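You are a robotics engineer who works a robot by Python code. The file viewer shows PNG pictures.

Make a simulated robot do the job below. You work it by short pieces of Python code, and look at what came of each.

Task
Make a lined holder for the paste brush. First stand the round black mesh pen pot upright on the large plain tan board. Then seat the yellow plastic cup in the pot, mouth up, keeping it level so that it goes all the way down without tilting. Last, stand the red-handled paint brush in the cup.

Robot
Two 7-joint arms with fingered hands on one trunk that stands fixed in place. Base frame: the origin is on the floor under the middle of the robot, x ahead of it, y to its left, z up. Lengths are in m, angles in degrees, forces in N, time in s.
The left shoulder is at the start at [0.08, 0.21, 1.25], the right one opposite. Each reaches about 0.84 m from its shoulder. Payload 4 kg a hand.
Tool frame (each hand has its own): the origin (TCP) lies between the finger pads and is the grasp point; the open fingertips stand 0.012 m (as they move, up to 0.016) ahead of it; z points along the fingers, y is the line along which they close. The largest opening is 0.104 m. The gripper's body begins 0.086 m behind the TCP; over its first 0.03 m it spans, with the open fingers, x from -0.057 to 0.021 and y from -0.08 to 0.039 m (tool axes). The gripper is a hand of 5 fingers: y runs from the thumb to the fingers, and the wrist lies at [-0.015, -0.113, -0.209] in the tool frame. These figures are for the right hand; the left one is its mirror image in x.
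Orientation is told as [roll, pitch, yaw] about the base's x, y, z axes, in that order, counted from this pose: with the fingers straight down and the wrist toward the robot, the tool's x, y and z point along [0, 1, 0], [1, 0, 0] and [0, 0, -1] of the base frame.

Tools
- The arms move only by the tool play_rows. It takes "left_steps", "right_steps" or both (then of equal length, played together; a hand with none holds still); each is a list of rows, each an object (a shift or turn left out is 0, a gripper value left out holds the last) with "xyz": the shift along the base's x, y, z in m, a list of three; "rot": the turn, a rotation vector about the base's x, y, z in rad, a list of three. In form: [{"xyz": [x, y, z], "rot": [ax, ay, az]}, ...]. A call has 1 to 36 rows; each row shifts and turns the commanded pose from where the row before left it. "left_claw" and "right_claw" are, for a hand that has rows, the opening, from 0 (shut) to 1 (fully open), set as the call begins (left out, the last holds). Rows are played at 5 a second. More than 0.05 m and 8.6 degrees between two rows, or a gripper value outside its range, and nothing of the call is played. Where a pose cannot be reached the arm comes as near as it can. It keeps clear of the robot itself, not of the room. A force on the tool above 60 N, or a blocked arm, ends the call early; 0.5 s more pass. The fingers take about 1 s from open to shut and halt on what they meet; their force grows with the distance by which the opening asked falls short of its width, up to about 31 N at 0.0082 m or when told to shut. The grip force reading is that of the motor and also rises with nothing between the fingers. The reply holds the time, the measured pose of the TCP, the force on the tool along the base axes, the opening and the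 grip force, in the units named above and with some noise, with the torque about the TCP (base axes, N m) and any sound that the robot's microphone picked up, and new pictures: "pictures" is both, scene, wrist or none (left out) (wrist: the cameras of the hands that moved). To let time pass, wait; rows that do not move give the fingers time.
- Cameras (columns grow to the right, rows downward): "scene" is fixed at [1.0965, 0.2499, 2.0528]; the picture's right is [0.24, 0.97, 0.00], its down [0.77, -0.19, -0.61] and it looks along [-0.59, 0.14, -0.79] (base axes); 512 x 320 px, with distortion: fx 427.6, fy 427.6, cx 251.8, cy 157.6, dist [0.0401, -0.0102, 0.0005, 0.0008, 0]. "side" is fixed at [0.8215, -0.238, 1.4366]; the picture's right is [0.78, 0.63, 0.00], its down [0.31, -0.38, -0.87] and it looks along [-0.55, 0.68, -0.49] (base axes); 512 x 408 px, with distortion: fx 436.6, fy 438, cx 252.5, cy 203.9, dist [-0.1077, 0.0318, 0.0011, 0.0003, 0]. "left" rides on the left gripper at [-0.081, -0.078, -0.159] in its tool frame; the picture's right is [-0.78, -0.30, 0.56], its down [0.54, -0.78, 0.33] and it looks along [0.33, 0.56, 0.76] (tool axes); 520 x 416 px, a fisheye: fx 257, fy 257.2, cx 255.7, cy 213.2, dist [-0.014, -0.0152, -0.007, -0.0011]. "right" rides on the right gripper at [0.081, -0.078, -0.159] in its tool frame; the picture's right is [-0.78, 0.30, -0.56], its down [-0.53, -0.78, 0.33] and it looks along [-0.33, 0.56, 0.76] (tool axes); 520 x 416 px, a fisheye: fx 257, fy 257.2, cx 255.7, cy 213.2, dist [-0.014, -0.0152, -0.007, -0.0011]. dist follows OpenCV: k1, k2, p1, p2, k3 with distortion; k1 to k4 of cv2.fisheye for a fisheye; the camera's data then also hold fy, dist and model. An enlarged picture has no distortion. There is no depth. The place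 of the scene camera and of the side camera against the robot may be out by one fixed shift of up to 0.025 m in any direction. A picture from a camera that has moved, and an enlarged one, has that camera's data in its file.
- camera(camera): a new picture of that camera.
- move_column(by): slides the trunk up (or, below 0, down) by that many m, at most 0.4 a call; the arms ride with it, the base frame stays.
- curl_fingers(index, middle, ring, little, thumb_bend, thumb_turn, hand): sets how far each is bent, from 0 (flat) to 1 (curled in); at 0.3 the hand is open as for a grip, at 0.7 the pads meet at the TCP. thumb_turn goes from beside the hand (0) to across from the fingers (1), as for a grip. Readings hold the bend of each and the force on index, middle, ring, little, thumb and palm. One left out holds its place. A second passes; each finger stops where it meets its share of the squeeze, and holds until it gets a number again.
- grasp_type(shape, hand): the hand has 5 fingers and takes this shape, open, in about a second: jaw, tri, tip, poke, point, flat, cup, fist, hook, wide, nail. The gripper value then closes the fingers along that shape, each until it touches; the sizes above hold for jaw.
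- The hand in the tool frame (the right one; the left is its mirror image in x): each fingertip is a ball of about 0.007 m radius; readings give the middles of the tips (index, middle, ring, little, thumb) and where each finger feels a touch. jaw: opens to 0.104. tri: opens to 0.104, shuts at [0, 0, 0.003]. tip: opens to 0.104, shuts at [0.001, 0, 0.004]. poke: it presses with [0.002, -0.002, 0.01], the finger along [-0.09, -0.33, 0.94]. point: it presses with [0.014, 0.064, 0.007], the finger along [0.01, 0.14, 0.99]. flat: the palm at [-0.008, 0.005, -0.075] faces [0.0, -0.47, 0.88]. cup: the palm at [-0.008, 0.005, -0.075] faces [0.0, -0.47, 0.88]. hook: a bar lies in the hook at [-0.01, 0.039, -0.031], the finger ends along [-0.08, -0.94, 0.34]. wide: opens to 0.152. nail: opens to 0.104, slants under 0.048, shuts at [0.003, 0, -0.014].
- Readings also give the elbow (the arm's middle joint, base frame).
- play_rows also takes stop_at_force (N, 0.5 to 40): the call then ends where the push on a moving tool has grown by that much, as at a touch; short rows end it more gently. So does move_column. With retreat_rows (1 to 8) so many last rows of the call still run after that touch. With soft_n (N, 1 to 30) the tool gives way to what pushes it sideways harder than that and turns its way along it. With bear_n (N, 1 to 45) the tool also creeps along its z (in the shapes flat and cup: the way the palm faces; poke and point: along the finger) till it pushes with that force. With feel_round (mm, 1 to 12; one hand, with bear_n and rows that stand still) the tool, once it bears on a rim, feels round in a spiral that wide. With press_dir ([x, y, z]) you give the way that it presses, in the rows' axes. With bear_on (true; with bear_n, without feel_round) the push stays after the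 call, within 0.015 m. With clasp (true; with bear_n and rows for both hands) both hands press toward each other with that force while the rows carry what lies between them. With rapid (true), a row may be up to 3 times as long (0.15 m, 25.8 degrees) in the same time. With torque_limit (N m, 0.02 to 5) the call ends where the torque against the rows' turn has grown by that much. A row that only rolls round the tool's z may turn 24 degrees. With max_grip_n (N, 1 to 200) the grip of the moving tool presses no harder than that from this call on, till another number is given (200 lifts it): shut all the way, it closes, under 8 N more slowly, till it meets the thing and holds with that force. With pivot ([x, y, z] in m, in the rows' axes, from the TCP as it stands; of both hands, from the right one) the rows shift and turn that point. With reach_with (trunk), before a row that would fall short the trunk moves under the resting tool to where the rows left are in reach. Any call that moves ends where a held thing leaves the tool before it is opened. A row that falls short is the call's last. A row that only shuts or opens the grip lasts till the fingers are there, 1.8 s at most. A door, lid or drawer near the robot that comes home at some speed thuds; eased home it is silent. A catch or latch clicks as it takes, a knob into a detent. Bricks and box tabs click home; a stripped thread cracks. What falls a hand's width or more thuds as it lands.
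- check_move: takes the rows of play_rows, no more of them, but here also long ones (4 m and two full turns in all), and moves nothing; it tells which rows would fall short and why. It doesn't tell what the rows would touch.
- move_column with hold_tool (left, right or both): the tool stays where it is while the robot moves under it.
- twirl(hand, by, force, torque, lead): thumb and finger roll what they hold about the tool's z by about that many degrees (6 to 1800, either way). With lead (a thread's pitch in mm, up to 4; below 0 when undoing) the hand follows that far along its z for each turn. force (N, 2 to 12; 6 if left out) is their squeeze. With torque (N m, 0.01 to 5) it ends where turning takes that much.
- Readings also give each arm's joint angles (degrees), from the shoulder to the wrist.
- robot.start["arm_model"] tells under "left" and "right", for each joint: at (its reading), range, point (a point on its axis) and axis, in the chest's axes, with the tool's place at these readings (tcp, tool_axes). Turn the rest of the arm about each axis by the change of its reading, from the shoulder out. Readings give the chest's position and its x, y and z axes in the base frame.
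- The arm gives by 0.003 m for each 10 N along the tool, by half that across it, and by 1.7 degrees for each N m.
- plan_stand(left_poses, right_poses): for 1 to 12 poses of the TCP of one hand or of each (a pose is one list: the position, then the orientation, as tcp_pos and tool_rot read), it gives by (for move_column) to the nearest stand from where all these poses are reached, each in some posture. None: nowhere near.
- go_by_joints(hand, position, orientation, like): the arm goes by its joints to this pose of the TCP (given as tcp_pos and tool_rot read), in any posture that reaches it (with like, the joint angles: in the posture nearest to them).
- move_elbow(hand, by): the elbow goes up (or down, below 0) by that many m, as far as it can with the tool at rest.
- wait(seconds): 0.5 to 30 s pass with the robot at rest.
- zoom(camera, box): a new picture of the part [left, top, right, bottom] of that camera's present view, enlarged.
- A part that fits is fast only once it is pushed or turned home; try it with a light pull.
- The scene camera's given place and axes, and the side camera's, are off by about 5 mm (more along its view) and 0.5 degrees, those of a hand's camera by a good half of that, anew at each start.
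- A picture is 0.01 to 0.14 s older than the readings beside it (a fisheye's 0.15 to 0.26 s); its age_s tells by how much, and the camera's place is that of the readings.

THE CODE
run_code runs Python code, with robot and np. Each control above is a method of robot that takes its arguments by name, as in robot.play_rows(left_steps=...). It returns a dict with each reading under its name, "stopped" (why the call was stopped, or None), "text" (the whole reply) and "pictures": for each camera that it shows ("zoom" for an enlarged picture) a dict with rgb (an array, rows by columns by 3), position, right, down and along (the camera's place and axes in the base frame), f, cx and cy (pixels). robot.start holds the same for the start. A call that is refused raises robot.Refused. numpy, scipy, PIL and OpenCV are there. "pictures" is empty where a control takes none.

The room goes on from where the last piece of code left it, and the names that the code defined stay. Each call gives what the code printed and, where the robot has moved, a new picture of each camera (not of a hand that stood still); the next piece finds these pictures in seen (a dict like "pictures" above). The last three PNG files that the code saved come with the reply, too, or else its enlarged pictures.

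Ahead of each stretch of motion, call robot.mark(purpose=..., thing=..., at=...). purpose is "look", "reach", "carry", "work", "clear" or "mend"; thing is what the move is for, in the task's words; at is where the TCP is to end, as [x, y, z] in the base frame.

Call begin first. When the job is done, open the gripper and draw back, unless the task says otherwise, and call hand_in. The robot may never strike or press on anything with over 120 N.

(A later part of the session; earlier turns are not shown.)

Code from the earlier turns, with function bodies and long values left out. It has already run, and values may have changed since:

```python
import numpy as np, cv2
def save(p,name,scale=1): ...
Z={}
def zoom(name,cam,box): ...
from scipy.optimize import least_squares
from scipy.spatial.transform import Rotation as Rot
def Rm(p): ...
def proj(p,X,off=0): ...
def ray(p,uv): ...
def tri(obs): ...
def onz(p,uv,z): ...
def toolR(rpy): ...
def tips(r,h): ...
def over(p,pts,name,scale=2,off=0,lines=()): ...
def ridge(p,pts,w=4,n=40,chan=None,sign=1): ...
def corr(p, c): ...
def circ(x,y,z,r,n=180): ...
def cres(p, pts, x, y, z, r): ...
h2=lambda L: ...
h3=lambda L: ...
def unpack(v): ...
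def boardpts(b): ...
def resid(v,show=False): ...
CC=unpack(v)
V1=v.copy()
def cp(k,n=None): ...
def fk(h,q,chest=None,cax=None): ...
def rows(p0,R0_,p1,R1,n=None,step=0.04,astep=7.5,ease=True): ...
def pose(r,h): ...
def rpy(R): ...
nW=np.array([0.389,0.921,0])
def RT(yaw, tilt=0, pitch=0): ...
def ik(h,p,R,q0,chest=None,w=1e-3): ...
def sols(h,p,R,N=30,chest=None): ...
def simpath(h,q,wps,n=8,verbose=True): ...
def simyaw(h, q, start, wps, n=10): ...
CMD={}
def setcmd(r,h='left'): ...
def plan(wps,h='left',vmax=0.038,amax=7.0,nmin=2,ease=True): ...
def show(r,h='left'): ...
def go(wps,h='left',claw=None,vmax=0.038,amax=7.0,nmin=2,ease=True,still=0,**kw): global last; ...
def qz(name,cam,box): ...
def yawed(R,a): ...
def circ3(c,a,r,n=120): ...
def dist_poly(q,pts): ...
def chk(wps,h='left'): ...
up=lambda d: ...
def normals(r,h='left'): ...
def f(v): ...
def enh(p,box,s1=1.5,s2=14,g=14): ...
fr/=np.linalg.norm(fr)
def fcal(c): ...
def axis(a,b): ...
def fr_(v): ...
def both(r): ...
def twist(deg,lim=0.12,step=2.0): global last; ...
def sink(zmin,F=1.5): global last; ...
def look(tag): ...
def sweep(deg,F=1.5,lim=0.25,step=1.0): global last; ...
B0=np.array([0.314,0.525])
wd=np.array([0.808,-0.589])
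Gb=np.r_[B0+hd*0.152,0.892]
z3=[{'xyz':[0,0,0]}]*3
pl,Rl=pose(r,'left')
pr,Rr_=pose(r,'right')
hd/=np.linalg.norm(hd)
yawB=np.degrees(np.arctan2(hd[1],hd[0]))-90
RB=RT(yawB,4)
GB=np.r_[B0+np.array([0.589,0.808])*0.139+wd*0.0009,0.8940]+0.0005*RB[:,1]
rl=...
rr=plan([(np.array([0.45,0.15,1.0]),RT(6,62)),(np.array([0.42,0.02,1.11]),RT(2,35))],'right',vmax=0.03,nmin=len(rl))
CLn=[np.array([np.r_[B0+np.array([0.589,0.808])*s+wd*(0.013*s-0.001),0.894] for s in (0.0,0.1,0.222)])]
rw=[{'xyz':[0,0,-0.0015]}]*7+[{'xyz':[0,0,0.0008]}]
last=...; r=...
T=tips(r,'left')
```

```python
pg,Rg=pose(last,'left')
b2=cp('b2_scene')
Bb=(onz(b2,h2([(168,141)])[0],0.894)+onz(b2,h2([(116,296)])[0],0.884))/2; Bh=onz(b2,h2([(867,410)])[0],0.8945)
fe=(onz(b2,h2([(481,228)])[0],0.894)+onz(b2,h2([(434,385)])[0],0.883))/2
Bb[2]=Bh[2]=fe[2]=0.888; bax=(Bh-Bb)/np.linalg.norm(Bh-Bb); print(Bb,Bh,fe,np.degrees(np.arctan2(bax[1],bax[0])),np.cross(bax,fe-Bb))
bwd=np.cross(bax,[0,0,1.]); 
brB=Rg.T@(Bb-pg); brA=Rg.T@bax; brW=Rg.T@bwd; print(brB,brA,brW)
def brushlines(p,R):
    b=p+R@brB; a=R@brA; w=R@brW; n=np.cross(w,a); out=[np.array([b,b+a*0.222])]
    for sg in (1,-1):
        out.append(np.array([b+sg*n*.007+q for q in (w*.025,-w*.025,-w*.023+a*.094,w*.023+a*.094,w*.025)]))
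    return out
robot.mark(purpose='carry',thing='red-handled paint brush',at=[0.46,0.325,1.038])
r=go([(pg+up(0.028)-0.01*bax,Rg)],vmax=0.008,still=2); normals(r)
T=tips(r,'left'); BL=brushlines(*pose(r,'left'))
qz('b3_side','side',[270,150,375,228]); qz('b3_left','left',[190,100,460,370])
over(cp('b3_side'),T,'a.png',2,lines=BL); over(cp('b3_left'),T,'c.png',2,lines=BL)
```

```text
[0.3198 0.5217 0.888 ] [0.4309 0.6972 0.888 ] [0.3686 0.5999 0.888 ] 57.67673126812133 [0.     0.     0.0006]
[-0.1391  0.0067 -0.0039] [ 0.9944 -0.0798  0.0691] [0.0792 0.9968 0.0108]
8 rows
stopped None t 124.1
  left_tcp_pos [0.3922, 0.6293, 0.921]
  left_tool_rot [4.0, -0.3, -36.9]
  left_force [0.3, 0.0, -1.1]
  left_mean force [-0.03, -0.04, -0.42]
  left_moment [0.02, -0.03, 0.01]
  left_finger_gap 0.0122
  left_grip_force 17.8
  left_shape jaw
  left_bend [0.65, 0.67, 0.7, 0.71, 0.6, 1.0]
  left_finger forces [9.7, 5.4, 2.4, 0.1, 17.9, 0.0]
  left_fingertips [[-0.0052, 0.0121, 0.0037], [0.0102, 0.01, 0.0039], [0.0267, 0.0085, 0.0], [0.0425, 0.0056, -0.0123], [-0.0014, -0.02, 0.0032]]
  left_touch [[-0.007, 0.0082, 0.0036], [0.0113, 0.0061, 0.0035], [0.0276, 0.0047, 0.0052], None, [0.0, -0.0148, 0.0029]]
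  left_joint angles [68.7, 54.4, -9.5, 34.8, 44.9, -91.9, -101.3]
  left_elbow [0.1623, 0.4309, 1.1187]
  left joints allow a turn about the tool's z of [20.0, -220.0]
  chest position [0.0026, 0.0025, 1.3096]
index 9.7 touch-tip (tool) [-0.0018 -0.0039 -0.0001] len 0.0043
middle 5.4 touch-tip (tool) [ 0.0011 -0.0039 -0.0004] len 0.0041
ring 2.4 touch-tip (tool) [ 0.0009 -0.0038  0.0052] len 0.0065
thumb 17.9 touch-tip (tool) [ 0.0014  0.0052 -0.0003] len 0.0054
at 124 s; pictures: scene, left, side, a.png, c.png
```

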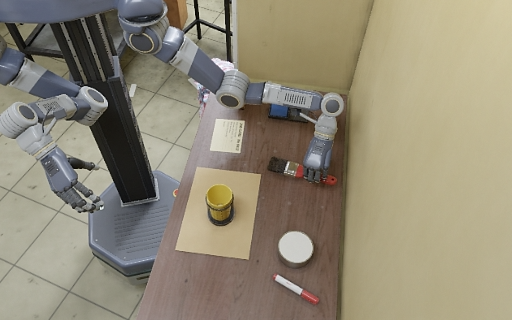

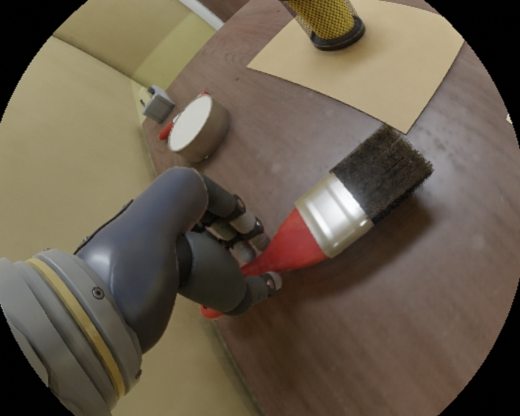

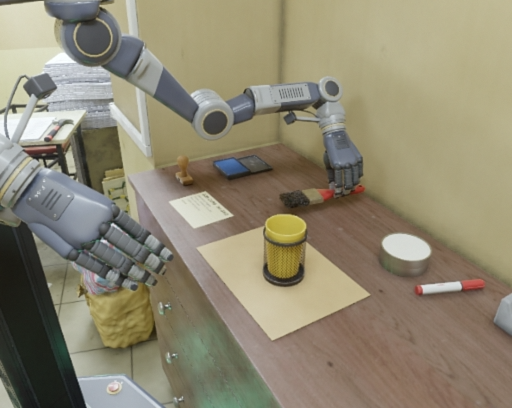

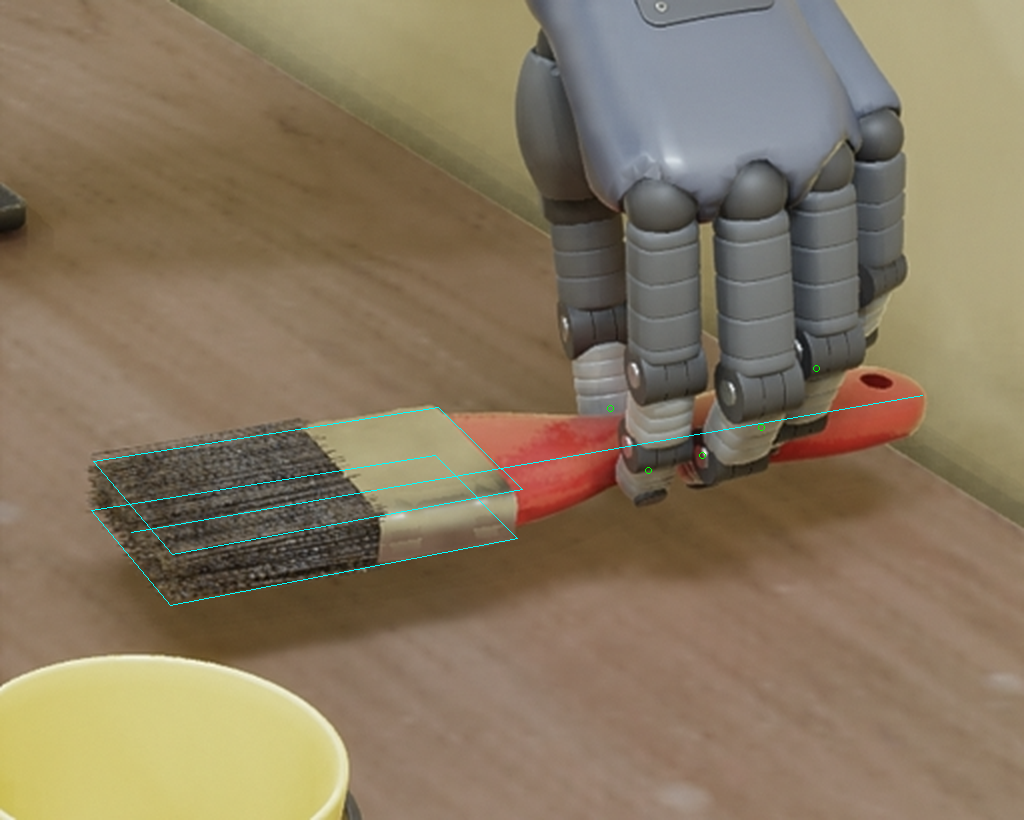

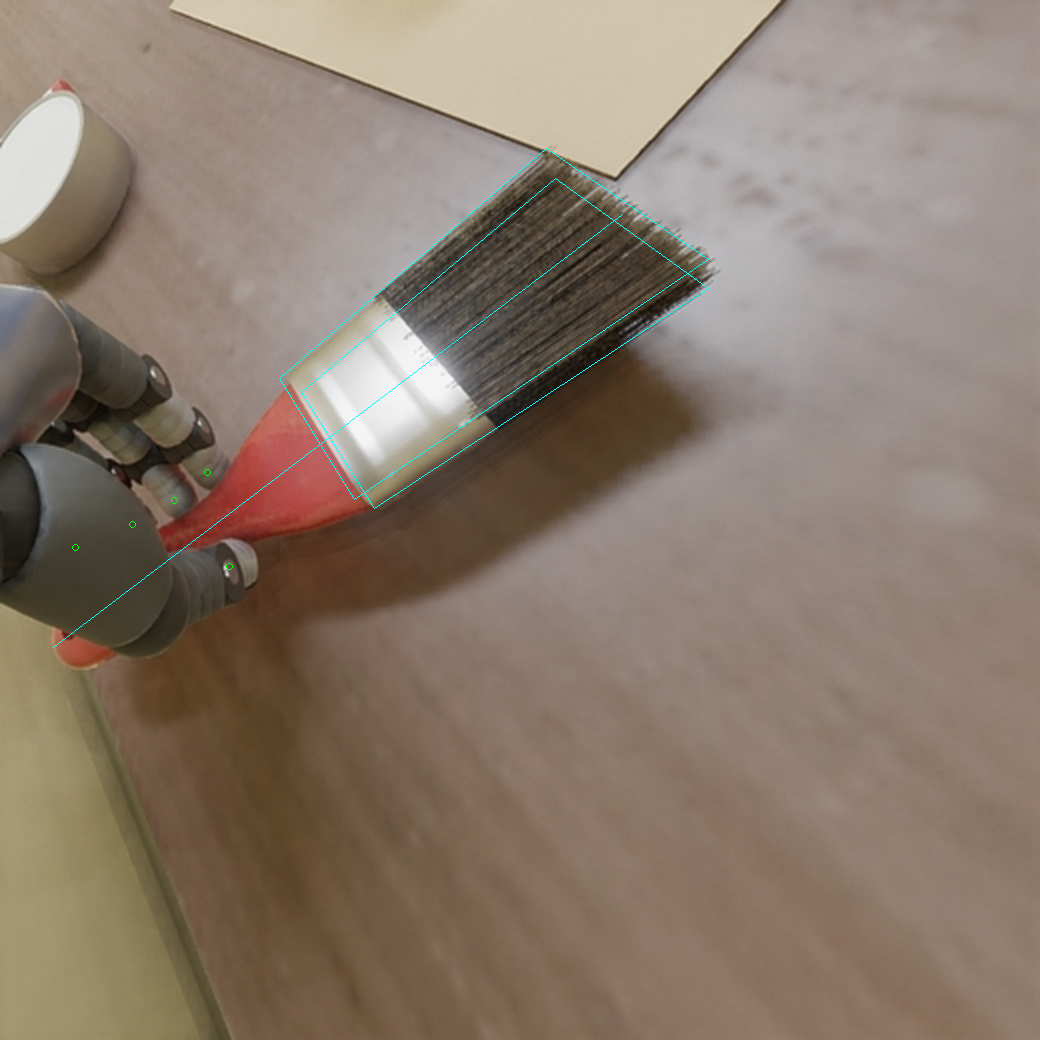

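```python
qz('cup5_side','side',[240,200,335,290]); qz('cup5_scene','scene',[185,175,265,230])
c0=np.array([0.4465,0.3265,0.996]); rims={}
for k in ('cup5_side','cup5_scene'):
    q=proj(cp(k),circ(*c0,0.0359,12))[:-1]; rims[k]=ridge(Z[k],q,w=4,chan=2)
def f(v): 
    C=circ3(v[:3],axis(v[3],v[4]),0.0359); return np.concatenate([dist_poly(proj(cp(k),C),p) for k,p in rims.items()])
s=least_squares(f,np.r_[c0,0,0],x_scale=.005,loss='soft_l1',f_scale=0.5); print(s.x,np.degrees(s.x[3:]),np.abs(s.fun).mean()); CU=s.x
LL=[circ3(CU[:3],axis(*CU[3:]),0.0359),circ(CU[0],CU[1],0.9806,.0404),circ(CU[0],CU[1],0.8837,.04)]
over(cp('cup5_side'),[],'a.png',2,lines=LL); over(cp('cup5_scene'),[],'b.png',2,lines=LL)
Bt=np.c_[brA,brW,np.cross(brA,brW)]
def BR(yaw,elev):
    # tool rotation that puts the handle at this elevation, toward azimuth yaw+90
    h=np.array([-np.sin(np.radians(yaw)),np.cos(np.radians(yaw)),0]); w=np.array([h[1],-h[0],0]); a=h*np.cos(np.radians(elev))+up(np.sin(np.radians(elev)))
    return np.c_[a,w,np.cross(a,w)]@Bt.T
def BP(b,yaw,elev):
    R=BR(yaw,elev); return (np.array(b)-R@brB,R)
setcmd(last); p,R=pose(last,'left'); print(p+R@brB, rpy(BR(-32.3,0)))
hov=np.array([CU[0],CU[1],1.008])
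wps=[BP([0.33,0.49,0.955],-38,12),BP([0.385,0.425,1.012],-66,50),BP(hov+[-0.012,0.022,0.008],-90,80),BP(hov,-96,88)]
fin=[BP([CU[0],CU[1],0.95],-96,86),BP([CU[0],CU[1],0.899],-96,83)]
for w in wps+fin: print(w[0].round(3),rpy(w[1]).round(1))
rw=plan(wps,vmax=0.028,amax=6); print(len(rw)); print(robot.check_move(left_steps=rw+rows(*wps[-1],*fin[0],n=2)+rows(*fin[0],*fin[1],n=3))['text'])
p_,R_=CMD['left']
for o in rw:
    p_=p_+o['xyz']; R_=Rot.from_rotvec(o['rot']).as_matrix()@R_; b=p_+R_@brB
    print(b.round(3),'d %.3f'%np.linalg.norm(b[:2]-CU[:2]),'tip n %.3f'%((b+R_@brA*.222)@nW),'cam',(p_+R_@[-.081,-.078,-.159]).round(3))
```

```text
[0.4469 0.326  0.9958 0.0127 0.0171] [0.7255 0.9769] 0.4856713799630703
[0.3141 0.514  0.9152] [  4.      -0.3    -36.8767]
[0.416 0.594 0.99 ] [ 16.    0.7 -42.5]
[0.464 0.456 1.122] [ 53.9   3.3 -69.2]
[0.453 0.344 1.154] [ 83.9   4.5 -91.1]
[0.445 0.322 1.147] [ 92.    4.6 -96.5]
[0.45  0.321 1.089] [ 90.    4.5 -96.6]
[0.458 0.32  1.038] [ 87.    4.5 -96.9]
21
every row is in reach
left fingertips at the last pose, as now bent (base frame): [[0.459, 0.308, 1.033], [0.46, 0.307, 1.049], [0.457, 0.309, 1.065], [0.446, 0.311, 1.082], [0.462, 0.339, 1.039]]
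[0.316 0.511 0.92 ] d 0.227 tip n 0.812 cam [0.275 0.598 1.08 ]
[0.32  0.506 0.931] d 0.220 tip n 0.807 cam [0.276 0.586 1.093]
[0.325 0.498 0.945] d 0.210 tip n 0.798 cam [0.277 0.57  1.109]
[0.33  0.489 0.956] d 0.201 tip n 0.788 cam [0.277 0.554 1.122]
[0.335 0.482 0.965] d 0.192 tip n 0.775 cam [0.275 0.542 1.131]
[0.341 0.474 0.975] d 0.182 tip n 0.760 cam [0.273 0.529 1.139]
[0.348 0.465 0.984] d 0.170 tip n 0.744 cam [0.273 0.516 1.146]
[0.356 0.456 0.993] d 0.159 tip n 0.726 cam [0.273 0.504 1.152]
[0.364 0.448 1.   ] d 0.147 tip n 0.706 cam [0.274 0.492 1.157]
[0.372 0.439 1.006] d 0.135 tip n 0.686 cam [0.274 0.481 1.159]
[0.38  0.431 1.01 ] d 0.125 tip n 0.664 cam [0.274 0.471 1.158]
[0.386 0.424 1.012] d 0.115 tip n 0.642 cam [0.272 0.463 1.154]
[0.393 0.412 1.013] d 0.102 tip n 0.621 cam [0.271 0.457 1.146]
[0.4   0.401 1.014] d 0.088 tip n 0.599 cam [0.271 0.451 1.138]
[0.408 0.388 1.015] d 0.074 tip n 0.576 cam [0.273 0.445 1.13 ]
[0.415 0.376 1.016] d 0.059 tip n 0.554 cam [0.275 0.44  1.121]
[0.423 0.364 1.017] d 0.044 tip n 0.532 cam [0.28  0.435 1.111]
[0.432 0.352 1.016] d 0.030 tip n 0.512 cam [0.286 0.431 1.101]
[0.44  0.34  1.014] d 0.015 tip n 0.494 cam [0.293 0.427 1.087]
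[0.445 0.33  1.01 ] d 0.005 tip n 0.482 cam [0.297 0.425 1.074]
[0.447 0.326 1.008] d 0.000 tip n 0.476 cam [0.3   0.423 1.067]
at 124 s; pictures: scene, side, a.png, b.png
```

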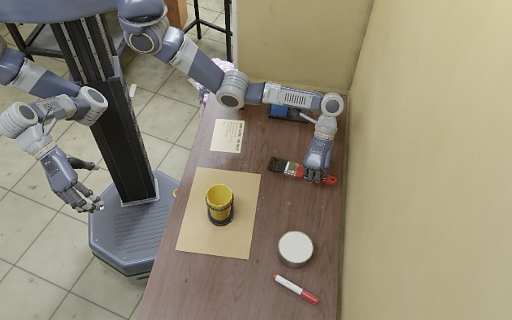

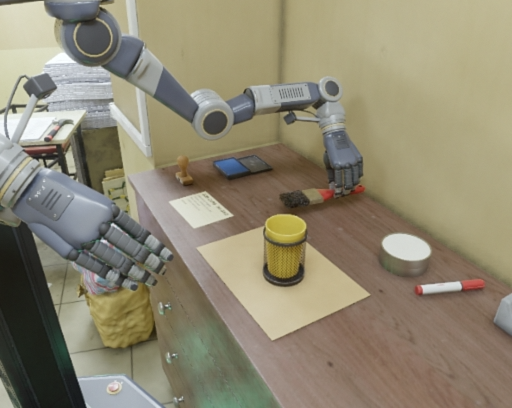

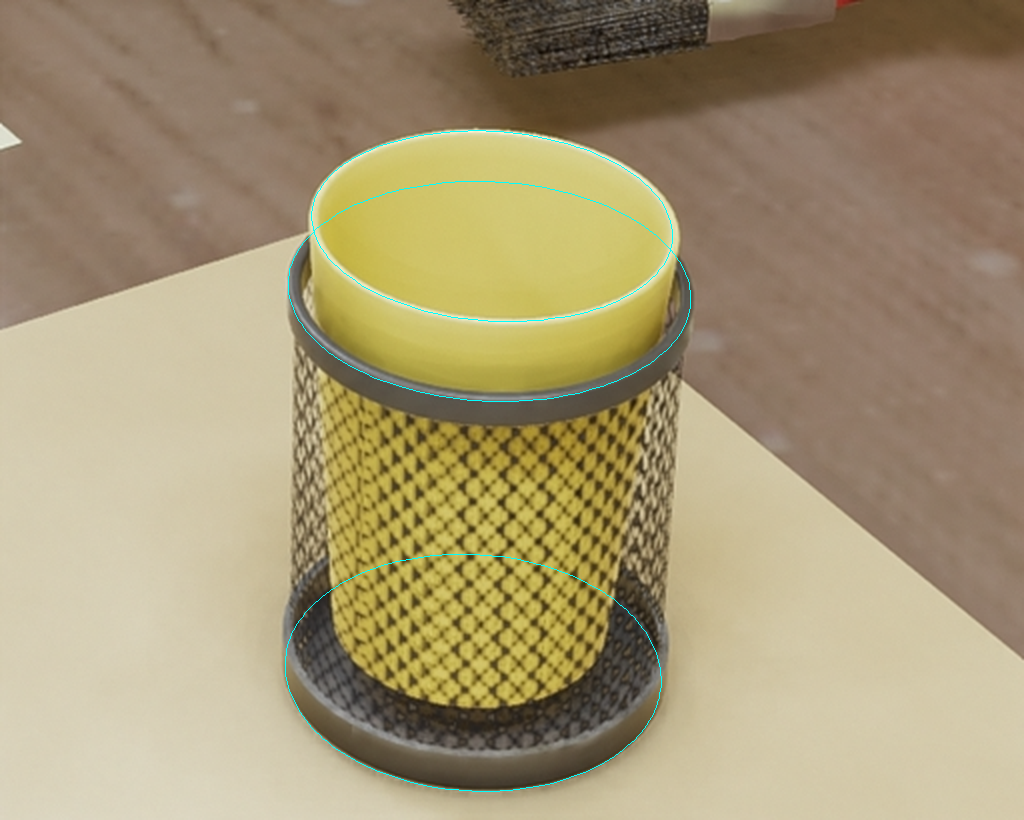

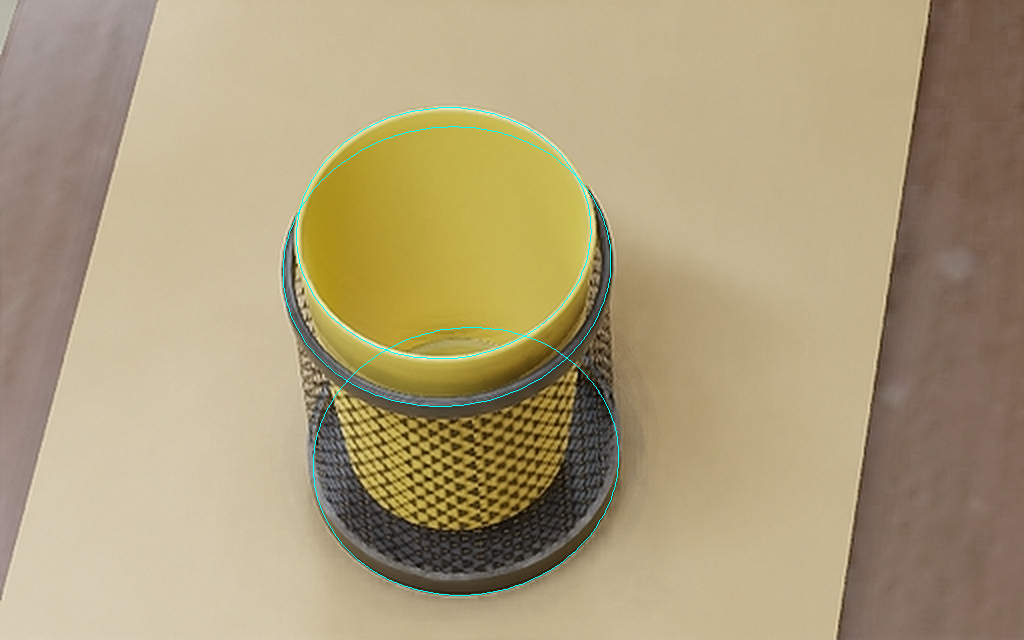

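```python
print(CMD['left'])
for p,R in wps: print(np.round(p,4), np.round(rpy(R),1))
print(brB,brA,brW,CU)
print(chk(wps))
```

```text
(array([0.3922, 0.6293, 0.921 ]), array([[ 0.5987,  0.7997,  0.0461],
       [ 0.798 , -0.6004,  0.0526],
       [ 0.0698,  0.0052, -0.9976]]))
[0.4165 0.5936 0.9896] [ 16.    0.7 -42.5]
[0.4644 0.4556 1.1223] [ 53.9   3.3 -69.2]
[0.4533 0.3436 1.1541] [ 83.9   4.5 -91.1]
[0.4455 0.3218 1.1473] [ 92.    4.6 -96.5]
[-0.1391  0.0067 -0.0039] [ 0.9944 -0.0798  0.0691] [0.0792 0.9968 0.0108] [0.4469 0.326  0.9958 0.0127 0.0171]
every row is in reach
left fingertips at the last pose, as now bent (base frame): [[0.448, 0.309, 1.142], [0.447, 0.309, 1.158], [0.443, 0.311, 1.174], [0.431, 0.313, 1.19], [0.45, 0.341, 1.149]]
None
at 124 s; pictures: scene, side
```

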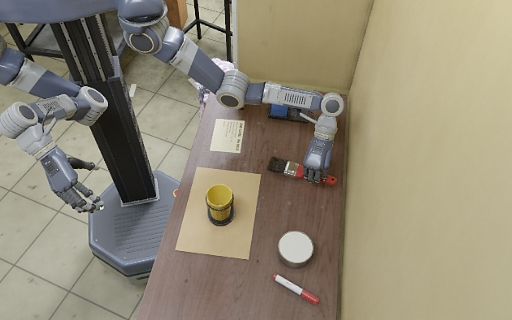

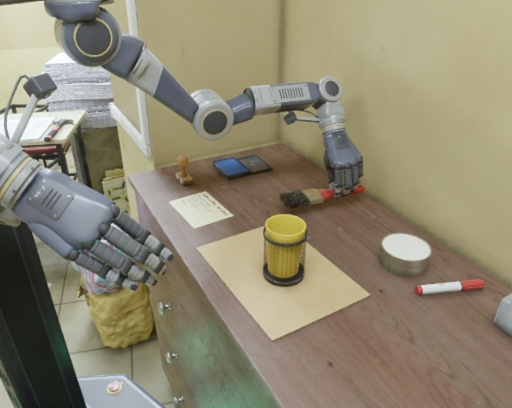

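```python
from scipy.spatial.transform import Rotation as Rot
rw=plan(wps,'left',0.028,6,2,True)
p,R=CMD['left']; p=p.copy()
mn=9
for q in rw:
    p=p+np.array(q.get('xyz',[0,0,0])); R=Rot.from_rotvec(q.get('rot',[0,0,0])).as_matrix()@R
    b=p+R@brB; t=b+R@brA*0.222
    print(np.round(p,3),'bristle',np.round(b,3),'dcup %.3f'%np.hypot(*(b[:2]-CU[:2])),'handle end',np.round(t,3),'wall %.3f'%(0.847-np.dot([0.389,0.921,0],t)))
print(len(rw))
```

```text
[0.395 0.626 0.93 ] bristle [0.316 0.511 0.92 ] dcup 0.227 handle end [0.437 0.697 0.926] wall 0.035
[0.402 0.617 0.947] bristle [0.32  0.506 0.931] dcup 0.220 handle end [0.445 0.688 0.948] wall 0.040
[0.41  0.605 0.971] bristle [0.325 0.498 0.945] dcup 0.210 handle end [0.455 0.675 0.977] wall 0.049
[0.417 0.592 0.992] bristle [0.33  0.489 0.956] dcup 0.201 handle end [0.465 0.659 1.004] wall 0.059
[0.425 0.577 1.012] bristle [0.335 0.482 0.965] dcup 0.192 handle end [0.475 0.641 1.031] wall 0.072
[0.433 0.561 1.032] bristle [0.341 0.474 0.975] dcup 0.182 handle end [0.485 0.62  1.058] wall 0.087
[0.441 0.544 1.052] bristle [0.348 0.465 0.984] dcup 0.170 handle end [0.495 0.598 1.084] wall 0.103
[0.448 0.526 1.071] bristle [0.356 0.456 0.993] dcup 0.159 handle end [0.503 0.575 1.109] wall 0.121
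[0.455 0.507 1.088] bristle [0.364 0.448 1.   ] dcup 0.147 handle end [0.51  0.552 1.132] wall 0.141
[0.46  0.489 1.103] bristle [0.372 0.439 1.006] dcup 0.135 handle end [0.514 0.527 1.153] wall 0.161
[0.463 0.471 1.115] bristle [0.38  0.431 1.01 ] dcup 0.125 handle end [0.516 0.503 1.17 ] wall 0.183
[0.464 0.453 1.123] bristle [0.386 0.424 1.012] dcup 0.115 handle end [0.515 0.48  1.184] wall 0.205
[0.464 0.436 1.131] bristle [0.393 0.412 1.013] dcup 0.102 handle end [0.511 0.458 1.195] wall 0.226
[0.463 0.417 1.137] bristle [0.4   0.401 1.014] dcup 0.088 handle end [0.506 0.436 1.206] wall 0.248
[0.461 0.399 1.144] bristle [0.408 0.388 1.015] dcup 0.074 handle end [0.5   0.414 1.216] wall 0.271
[0.459 0.382 1.149] bristle [0.415 0.376 1.016] dcup 0.059 handle end [0.493 0.393 1.224] wall 0.293
[0.457 0.365 1.152] bristle [0.423 0.364 1.017] dcup 0.044 handle end [0.485 0.373 1.23 ] wall 0.315
[0.454 0.349 1.154] bristle [0.432 0.352 1.016] dcup 0.030 handle end [0.477 0.354 1.234] wall 0.335
[0.451 0.335 1.153] bristle [0.44  0.34  1.014] dcup 0.015 handle end [0.467 0.339 1.234] wall 0.353
[0.447 0.326 1.149] bristle [0.445 0.33  1.01 ] dcup 0.005 handle end [0.459 0.329 1.232] wall 0.365
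[0.445 0.322 1.147] bristle [0.447 0.326 1.008] dcup 0.000 handle end [0.455 0.325 1.23 ] wall 0.371
21
at 124 s; pictures: none, as the robot has not moved
```

```python
robot.mark(purpose='carry',thing='red-handled paint brush',at=[0.458,0.32,1.038])
r=go(wps,vmax=0.028,amax=6,still=1)
p,R=pose(r,'left')
qz('hv_side','side',[215,110,365,290]); qz('hv_scene','scene',[170,130,280,235]); qz('hv_left','left',[100,60,500,400])
L=brushlines(p,R)+[circ(CU[0],CU[1],CU[2],0.0359)]
over(cp('hv_side'),[],'a.png',2,lines=L); over(cp('hv_scene'),[],'b.png',2,lines=L); over(cp('hv_left'),[],'c.png',2,lines=L)
```

```text
22 rows
stopped None t 128.6
  left_tcp_pos [0.4443, 0.3208, 1.1499]
  left_tool_rot [91.8, 4.6, -96.0]
  left_force [0.4, 0.2, -1.4]
  left_moment [0.01, 0.0, -0.01]
  left_finger_gap 0.0122
  left_grip_force 17.7
  left_shape jaw
  left_bend [0.66, 0.67, 0.69, 0.71, 0.6, 1.0]
  left_finger forces [9.9, 5.9, 2.5, 0.1, 18.6, 0.0]
  left_fingertips [[-0.0052, 0.0121, 0.0037], [0.0102, 0.01, 0.0039], [0.0266, 0.0092, 0.0001], [0.0425, 0.0056, -0.0123], [-0.0003, -0.0204, 0.0025]]
  left_touch [[-0.007, 0.0082, 0.0039], [0.0108, 0.0057, 0.0051], [0.0289, 0.0055, 0.0064], None, [0.0013, -0.015, 0.003]]
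  left_joint angles [59.4, 11.1, -4.3, 106.3, 93.4, -97.6, -157.5]
  left_elbow [0.1005, 0.2429, 1.0124]
  left joints allow a turn about the tool's z of [30.0, -140.0]
  chest position [0.0025, 0.0019, 1.3093]
at 129 s; pictures: scene, left, side, a.png, b.png, c.png
```

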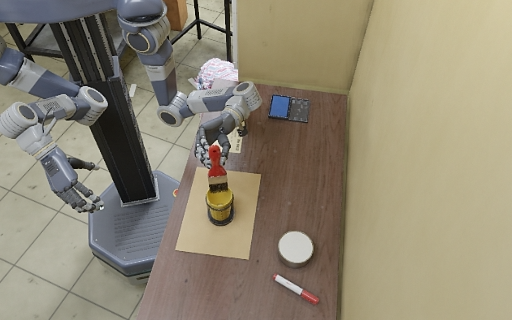

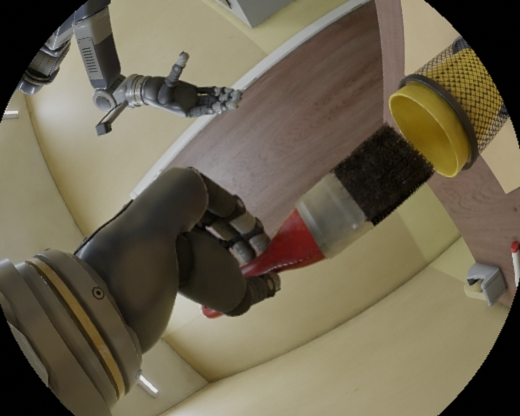

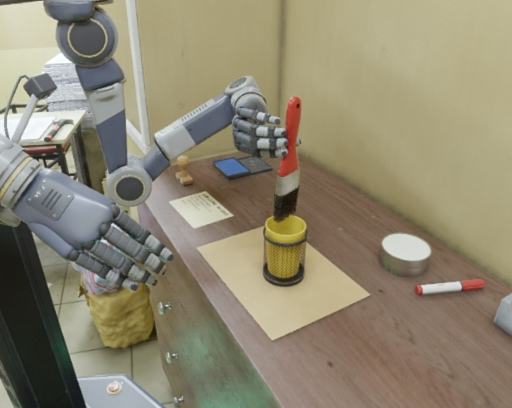

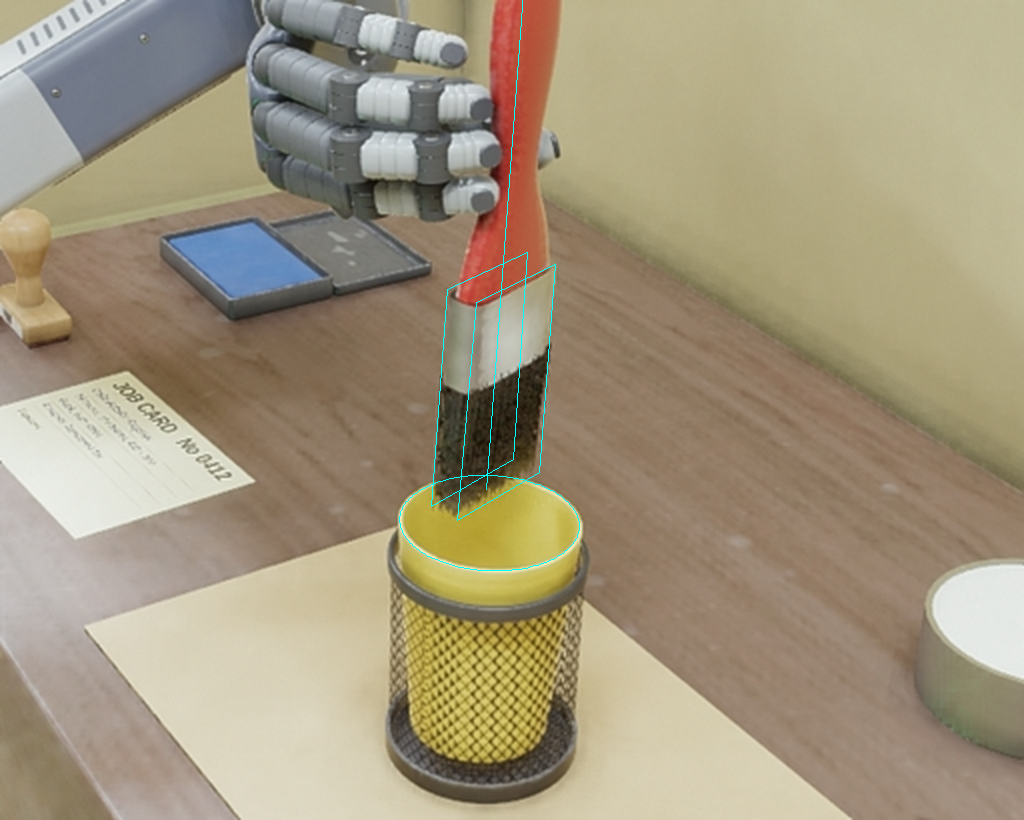

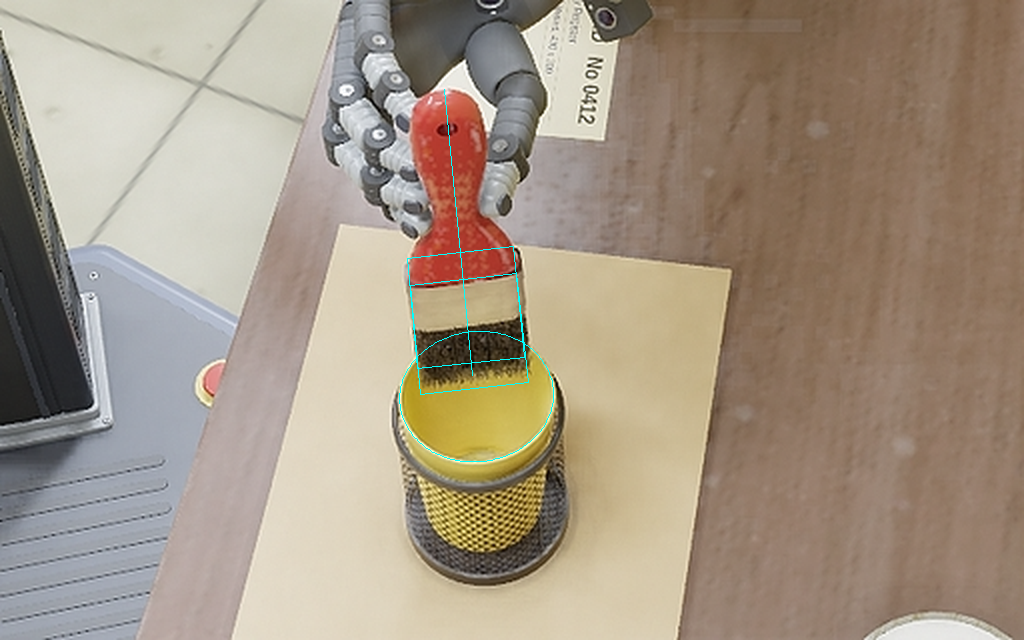

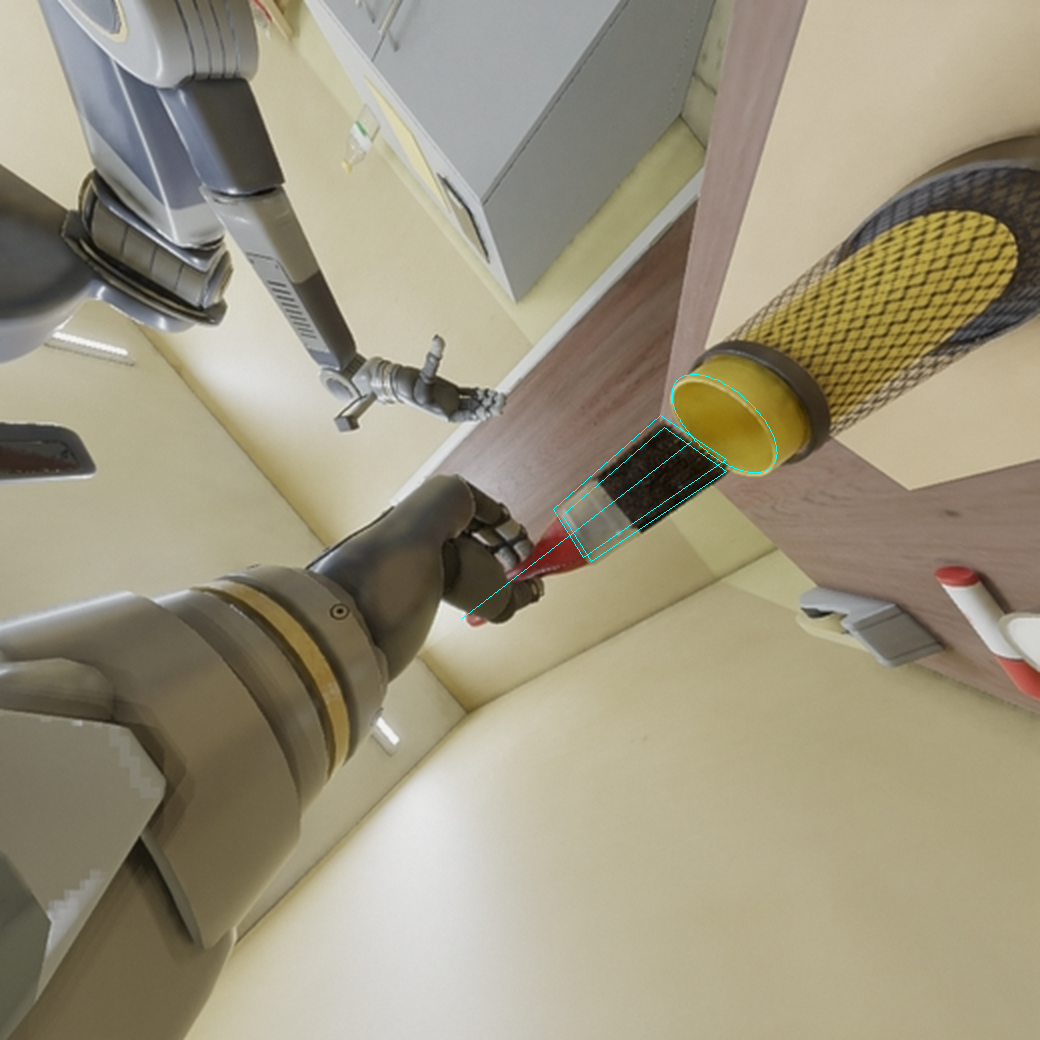

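```python
setcmd(r,'left')
p,R=CMD['left']; print('bristle now',np.round(p+R@brB,4))
fin=[BP([CU[0],CU[1],0.955],-96,86),BP([CU[0],CU[1],0.914],-96,82.5)]
chk(fin+[BP([CU[0],CU[1],0.893],-96,82.5)])
r=go(fin,vmax=0.018,amax=3)
p,R=pose(r,'left'); print('bristle now',np.round(p+R@brB,4))
qz('lo_side','side',[215,130,365,300]); qz('lo_scene','scene',[170,140,280,235])
L=brushlines(p,R)+[circ(CU[0],CU[1],CU[2],0.0359)]
over(cp('lo_side'),[],'a.png',2,lines=L); over(cp('lo_scene'),[],'b.png',2,lines=L)
```

```text
bristle now [0.4453 0.3252 1.0106]
left hand would fall short: row 3 (row 3: joint 7 at its end (1 is at the shoulder); short by 0.009 m and 0.0 degrees; another posture of the arm reaches the last pose; with reach_with the robot looks for a place from which the rows are in reach)
left fingertips at the last pose, as now bent (base frame): [[0.462, 0.309, 1.024], [0.463, 0.308, 1.04], [0.46, 0.31, 1.056], [0.449, 0.313, 1.073], [0.465, 0.34, 1.031]]
8 rows
stopped None t 130.7
  left_tcp_pos [0.4603, 0.3197, 1.0515]
  left_tool_rot [86.6, 4.6, -97.1]
  left_force [1.0, 0.0, -1.2]
  left_moment [-0.02, -0.01, 0.03]
  left_finger_gap 0.0122
  left_grip_force 17.9
  left_shape jaw
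  left_bend [0.66, 0.67, 0.69, 0.71, 0.6, 1.0]
  left_finger forces [10.7, 5.7, 2.1, 0.0, 18.3, 0.1]
  left_fingertips [[-0.0052, 0.0121, 0.0037], [0.0102, 0.01, 0.0039], [0.0266, 0.0092, 0.0001], [0.0425, 0.0056, -0.0123], [-0.0003, -0.0204, 0.0025]]
  left_touch [[-0.007, 0.0074, 0.0043], [0.0101, 0.0056, 0.0052], [0.0295, 0.0056, 0.0063], None, [0.0007, -0.0152, 0.0026]]
  left_joint angles [57.5, 7.1, -5.2, 94.4, 86.5, -97.0, -170.8]
  left_elbow [0.0883, 0.2235, 1.0088]
  left joints allow a turn about the tool's z of [0.0, -150.0]
  chest position [0.0026, 0.0019, 1.3093]
bristle now [0.4488 0.3256 0.9127]
at 131 s; pictures: scene, left, side, a.png, b.png
```

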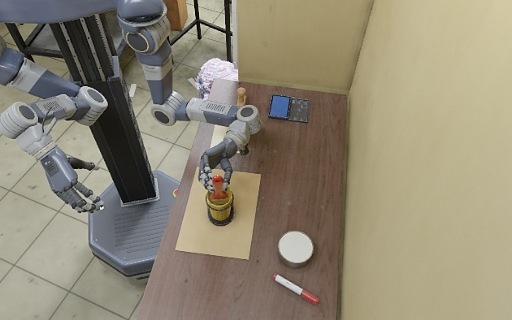

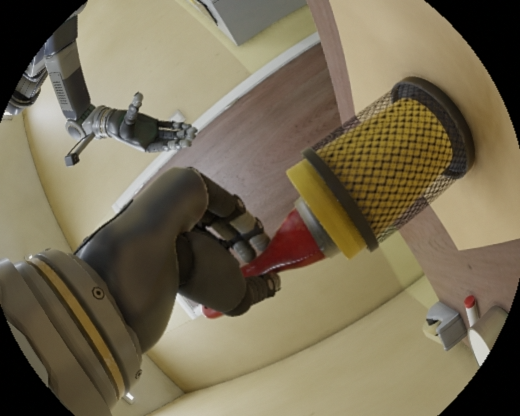

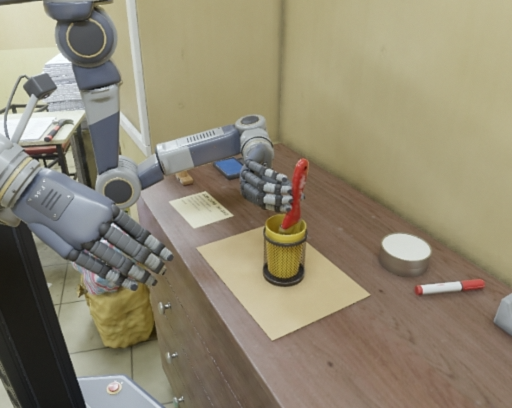

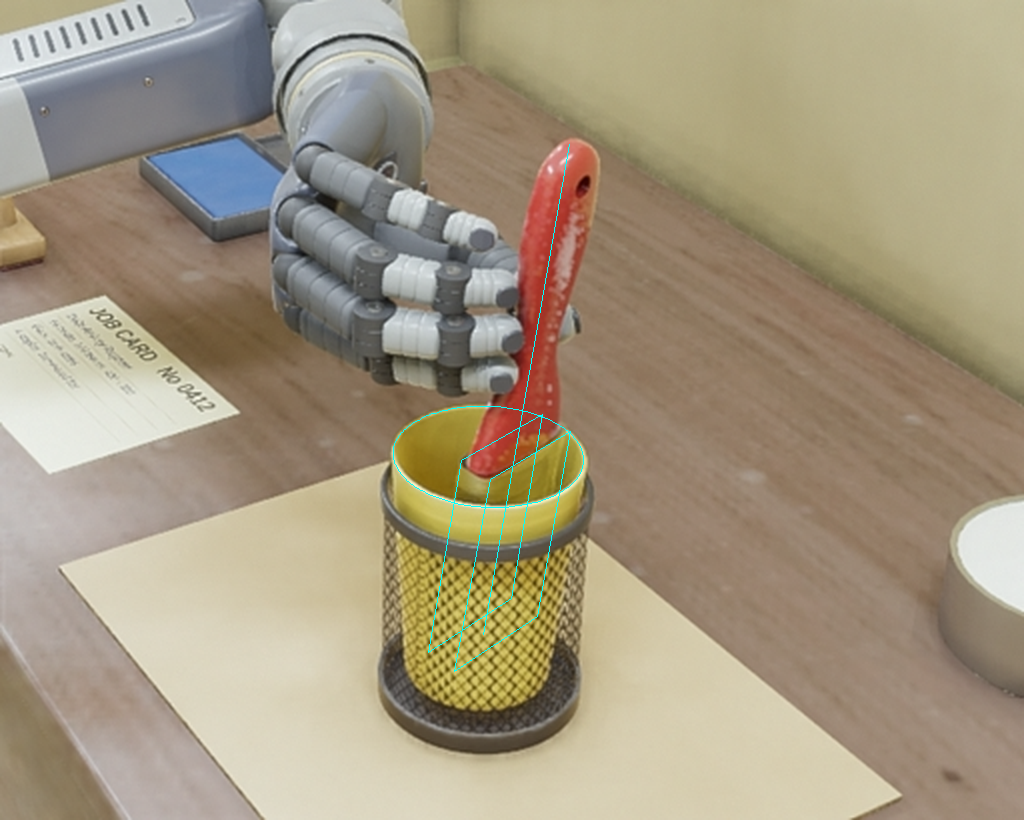

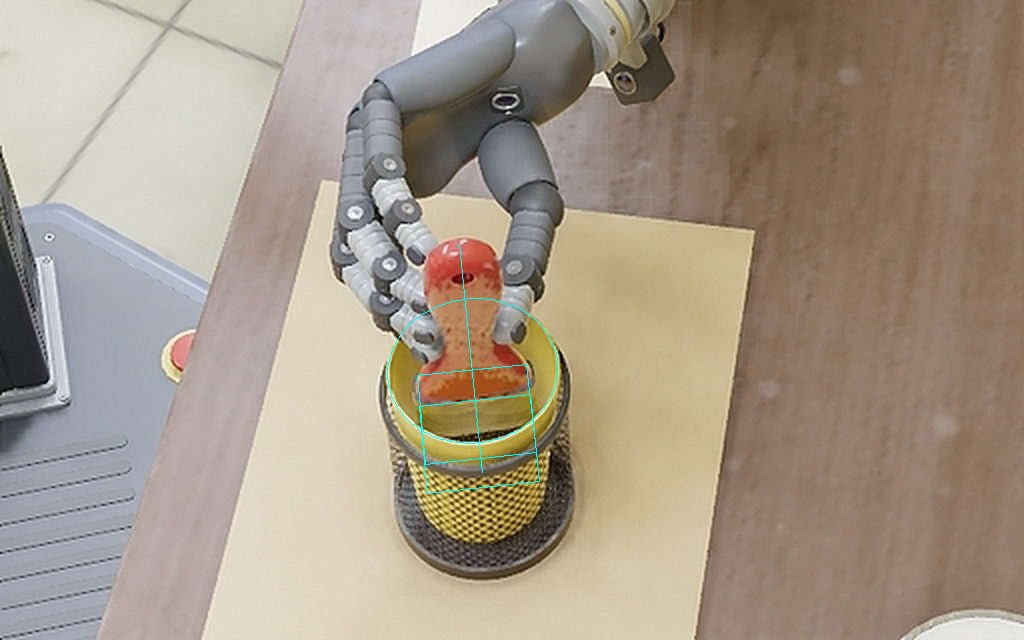

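```python
setcmd(r,'left')
print([ (j['range']) for j in robot.start['arm_model']['left']['joints']] if 'joints' in robot.start['arm_model']['left'] else robot.start['arm_model']['left'])
for yaw,el in ((-96,81),(-96,80),(-92,82),(-100,82),(-90,81),(-102,81)):
    print(yaw,el,end=': '); 
    p,R=CMD['left']; rw=[]
    for p1,R1 in [BP([CU[0]-0.0005,CU[1],0.903],yaw,el),BP([CU[0]-0.0005,CU[1],0.893],yaw,el)]:
        rw+=rows(p,R,p1,R1,n=1); p,R=np.array(p1),R1
    print(robot.check_move(left_steps=rw)['text'].split('\n')[0])
```

```text
{'at': [71.72, 89.06, -28.27, 89.78, 76.92, -115.37, 8.28], 'range': [[-107.0, 107.0], [-66.0, 124.0], [-147.0, 147.0], [2.0, 147.0], [-164.0, 164.0], [-115.0, 115.0], [-172.0, 172.0]], 'point': [[0.0772, 0.2072, 0.0707], [0.0774, 0.2073, 0.0007], [0.1056, 0.2928, -0.0005], [0.1624, 0.4949, -0.021], [0.1997, 0.4631, 0.0639], [0.2922, 0.436, 0.2437], [0.3345, 0.4362, 0.1879]], 'axis': [[-0.0021, -0.0021, 1.0], [0.9495, -0.3137, 0.0013], [-0.3136, -0.9494, 0.0137], [0.8349, -0.2826, -0.4723], [-0.4535, 0.133, -0.8813], [-0.1149, -0.9893, -0.0902], [-0.6043, -0.0025, 0.7967]], 'slides': [False, False, False, False, False, False, False], 'tcp': [0.4063, 0.4216, 0.0348], 'tool_axes': [[0.0002, 1.0, 0.0032], [1.0, -0.0002, 0.0031], [0.0031, 0.0032, -1.0]]}
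-96 81: every row is in reach
-96 80: every row is in reach
-92 82: every row is in reach
-100 82: left hand would fall short: row 2 (row 2: joint 7 at its end (1 is at the shoulder); short by 0.008 m and 0.0 degrees; another posture of the arm reaches the last pose; with reach_with the robot looks for a place from which the rows are in reach)
-90 81: every row is in reach
-102 81: every row is in reach
at 131 s; pictures: scene, side
```

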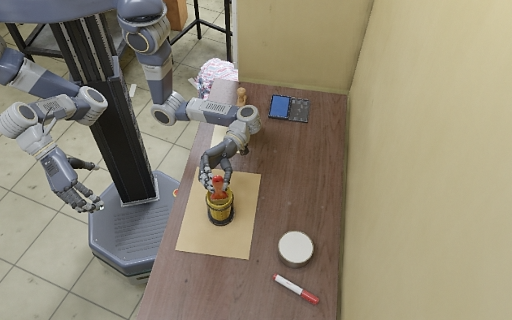

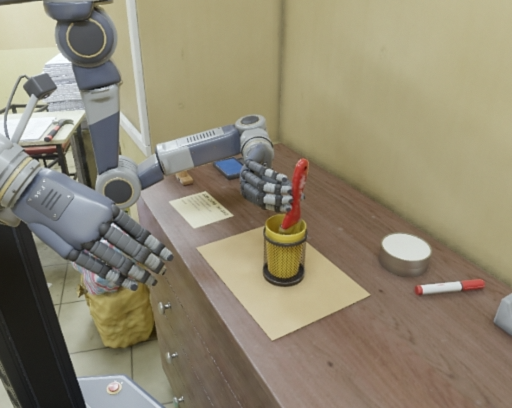

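```python
fin=[BP([CU[0]-0.001,CU[1],0.905],-95,81.2),BP([CU[0]-0.001,CU[1],0.892],-95,81)]
r=go(fin,vmax=0.003,amax=1,ease=False,stop_at_force=2.0)
p,R=pose(r,'left'); print('bristle now',np.round(p+R@brB,4))
qz('lo_side','side',[215,130,365,300]); qz('lo_scene','scene',[170,140,280,235])
L=brushlines(p,R)+[circ(CU[0],CU[1],CU[2],0.0359)]
over(cp('lo_side'),[],'a.png',2,lines=L); over(cp('lo_scene'),[],'b.png',2,lines=L)
```

```text
8 rows
stopped stopped in row 7 (left hand): the force on the tool changed by as much as was asked; the commanded pose now lies on the row's line, as far along as the tool got t 132.5
  left_tcp_pos [0.4614, 0.3225, 1.0393]
  left_tool_rot [85.3, 4.3, -95.9]
  left_force [1.1, -0.4, -0.4]
  left_moment [-0.07, -0.03, 0.0]
  left_finger_gap 0.0121
  left_grip_force 18.3
  left_shape jaw
  left_bend [0.65, 0.67, 0.7, 0.71, 0.6, 1.0]
  left_finger forces [11.0, 5.5, 2.4, 0.0, 18.5, 0.1]
  left_fingertips [[-0.0052, 0.0121, 0.0037], [0.0102, 0.01, 0.0039], [0.0264, 0.0079, 0.0003], [0.0425, 0.0056, -0.0123], [-0.0003, -0.0204, 0.0025]]
  left_touch [[-0.0074, 0.0086, 0.0039], [0.0113, 0.0063, 0.0055], [0.0293, 0.0054, 0.0062], None, [0.001, -0.0148, 0.0029]]
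  left_joint angles [57.3, 6.1, -5.0, 93.8, 85.2, -95.9, -171.2]
  left_elbow [0.0834, 0.2216, 1.0113]
  left joints allow a turn about the tool's z of [0.0, -150.0]
  chest position [0.0026, 0.0018, 1.3093]
  * stopped in row 7 (left hand) the force on the tool changed by as much as was asked; the commanded pose now lies on the row's line, as far along as the tool got
bristle now [0.4466 0.3277 0.9008]
at 132 s; pictures: scene, left, side, a.png, b.png
```

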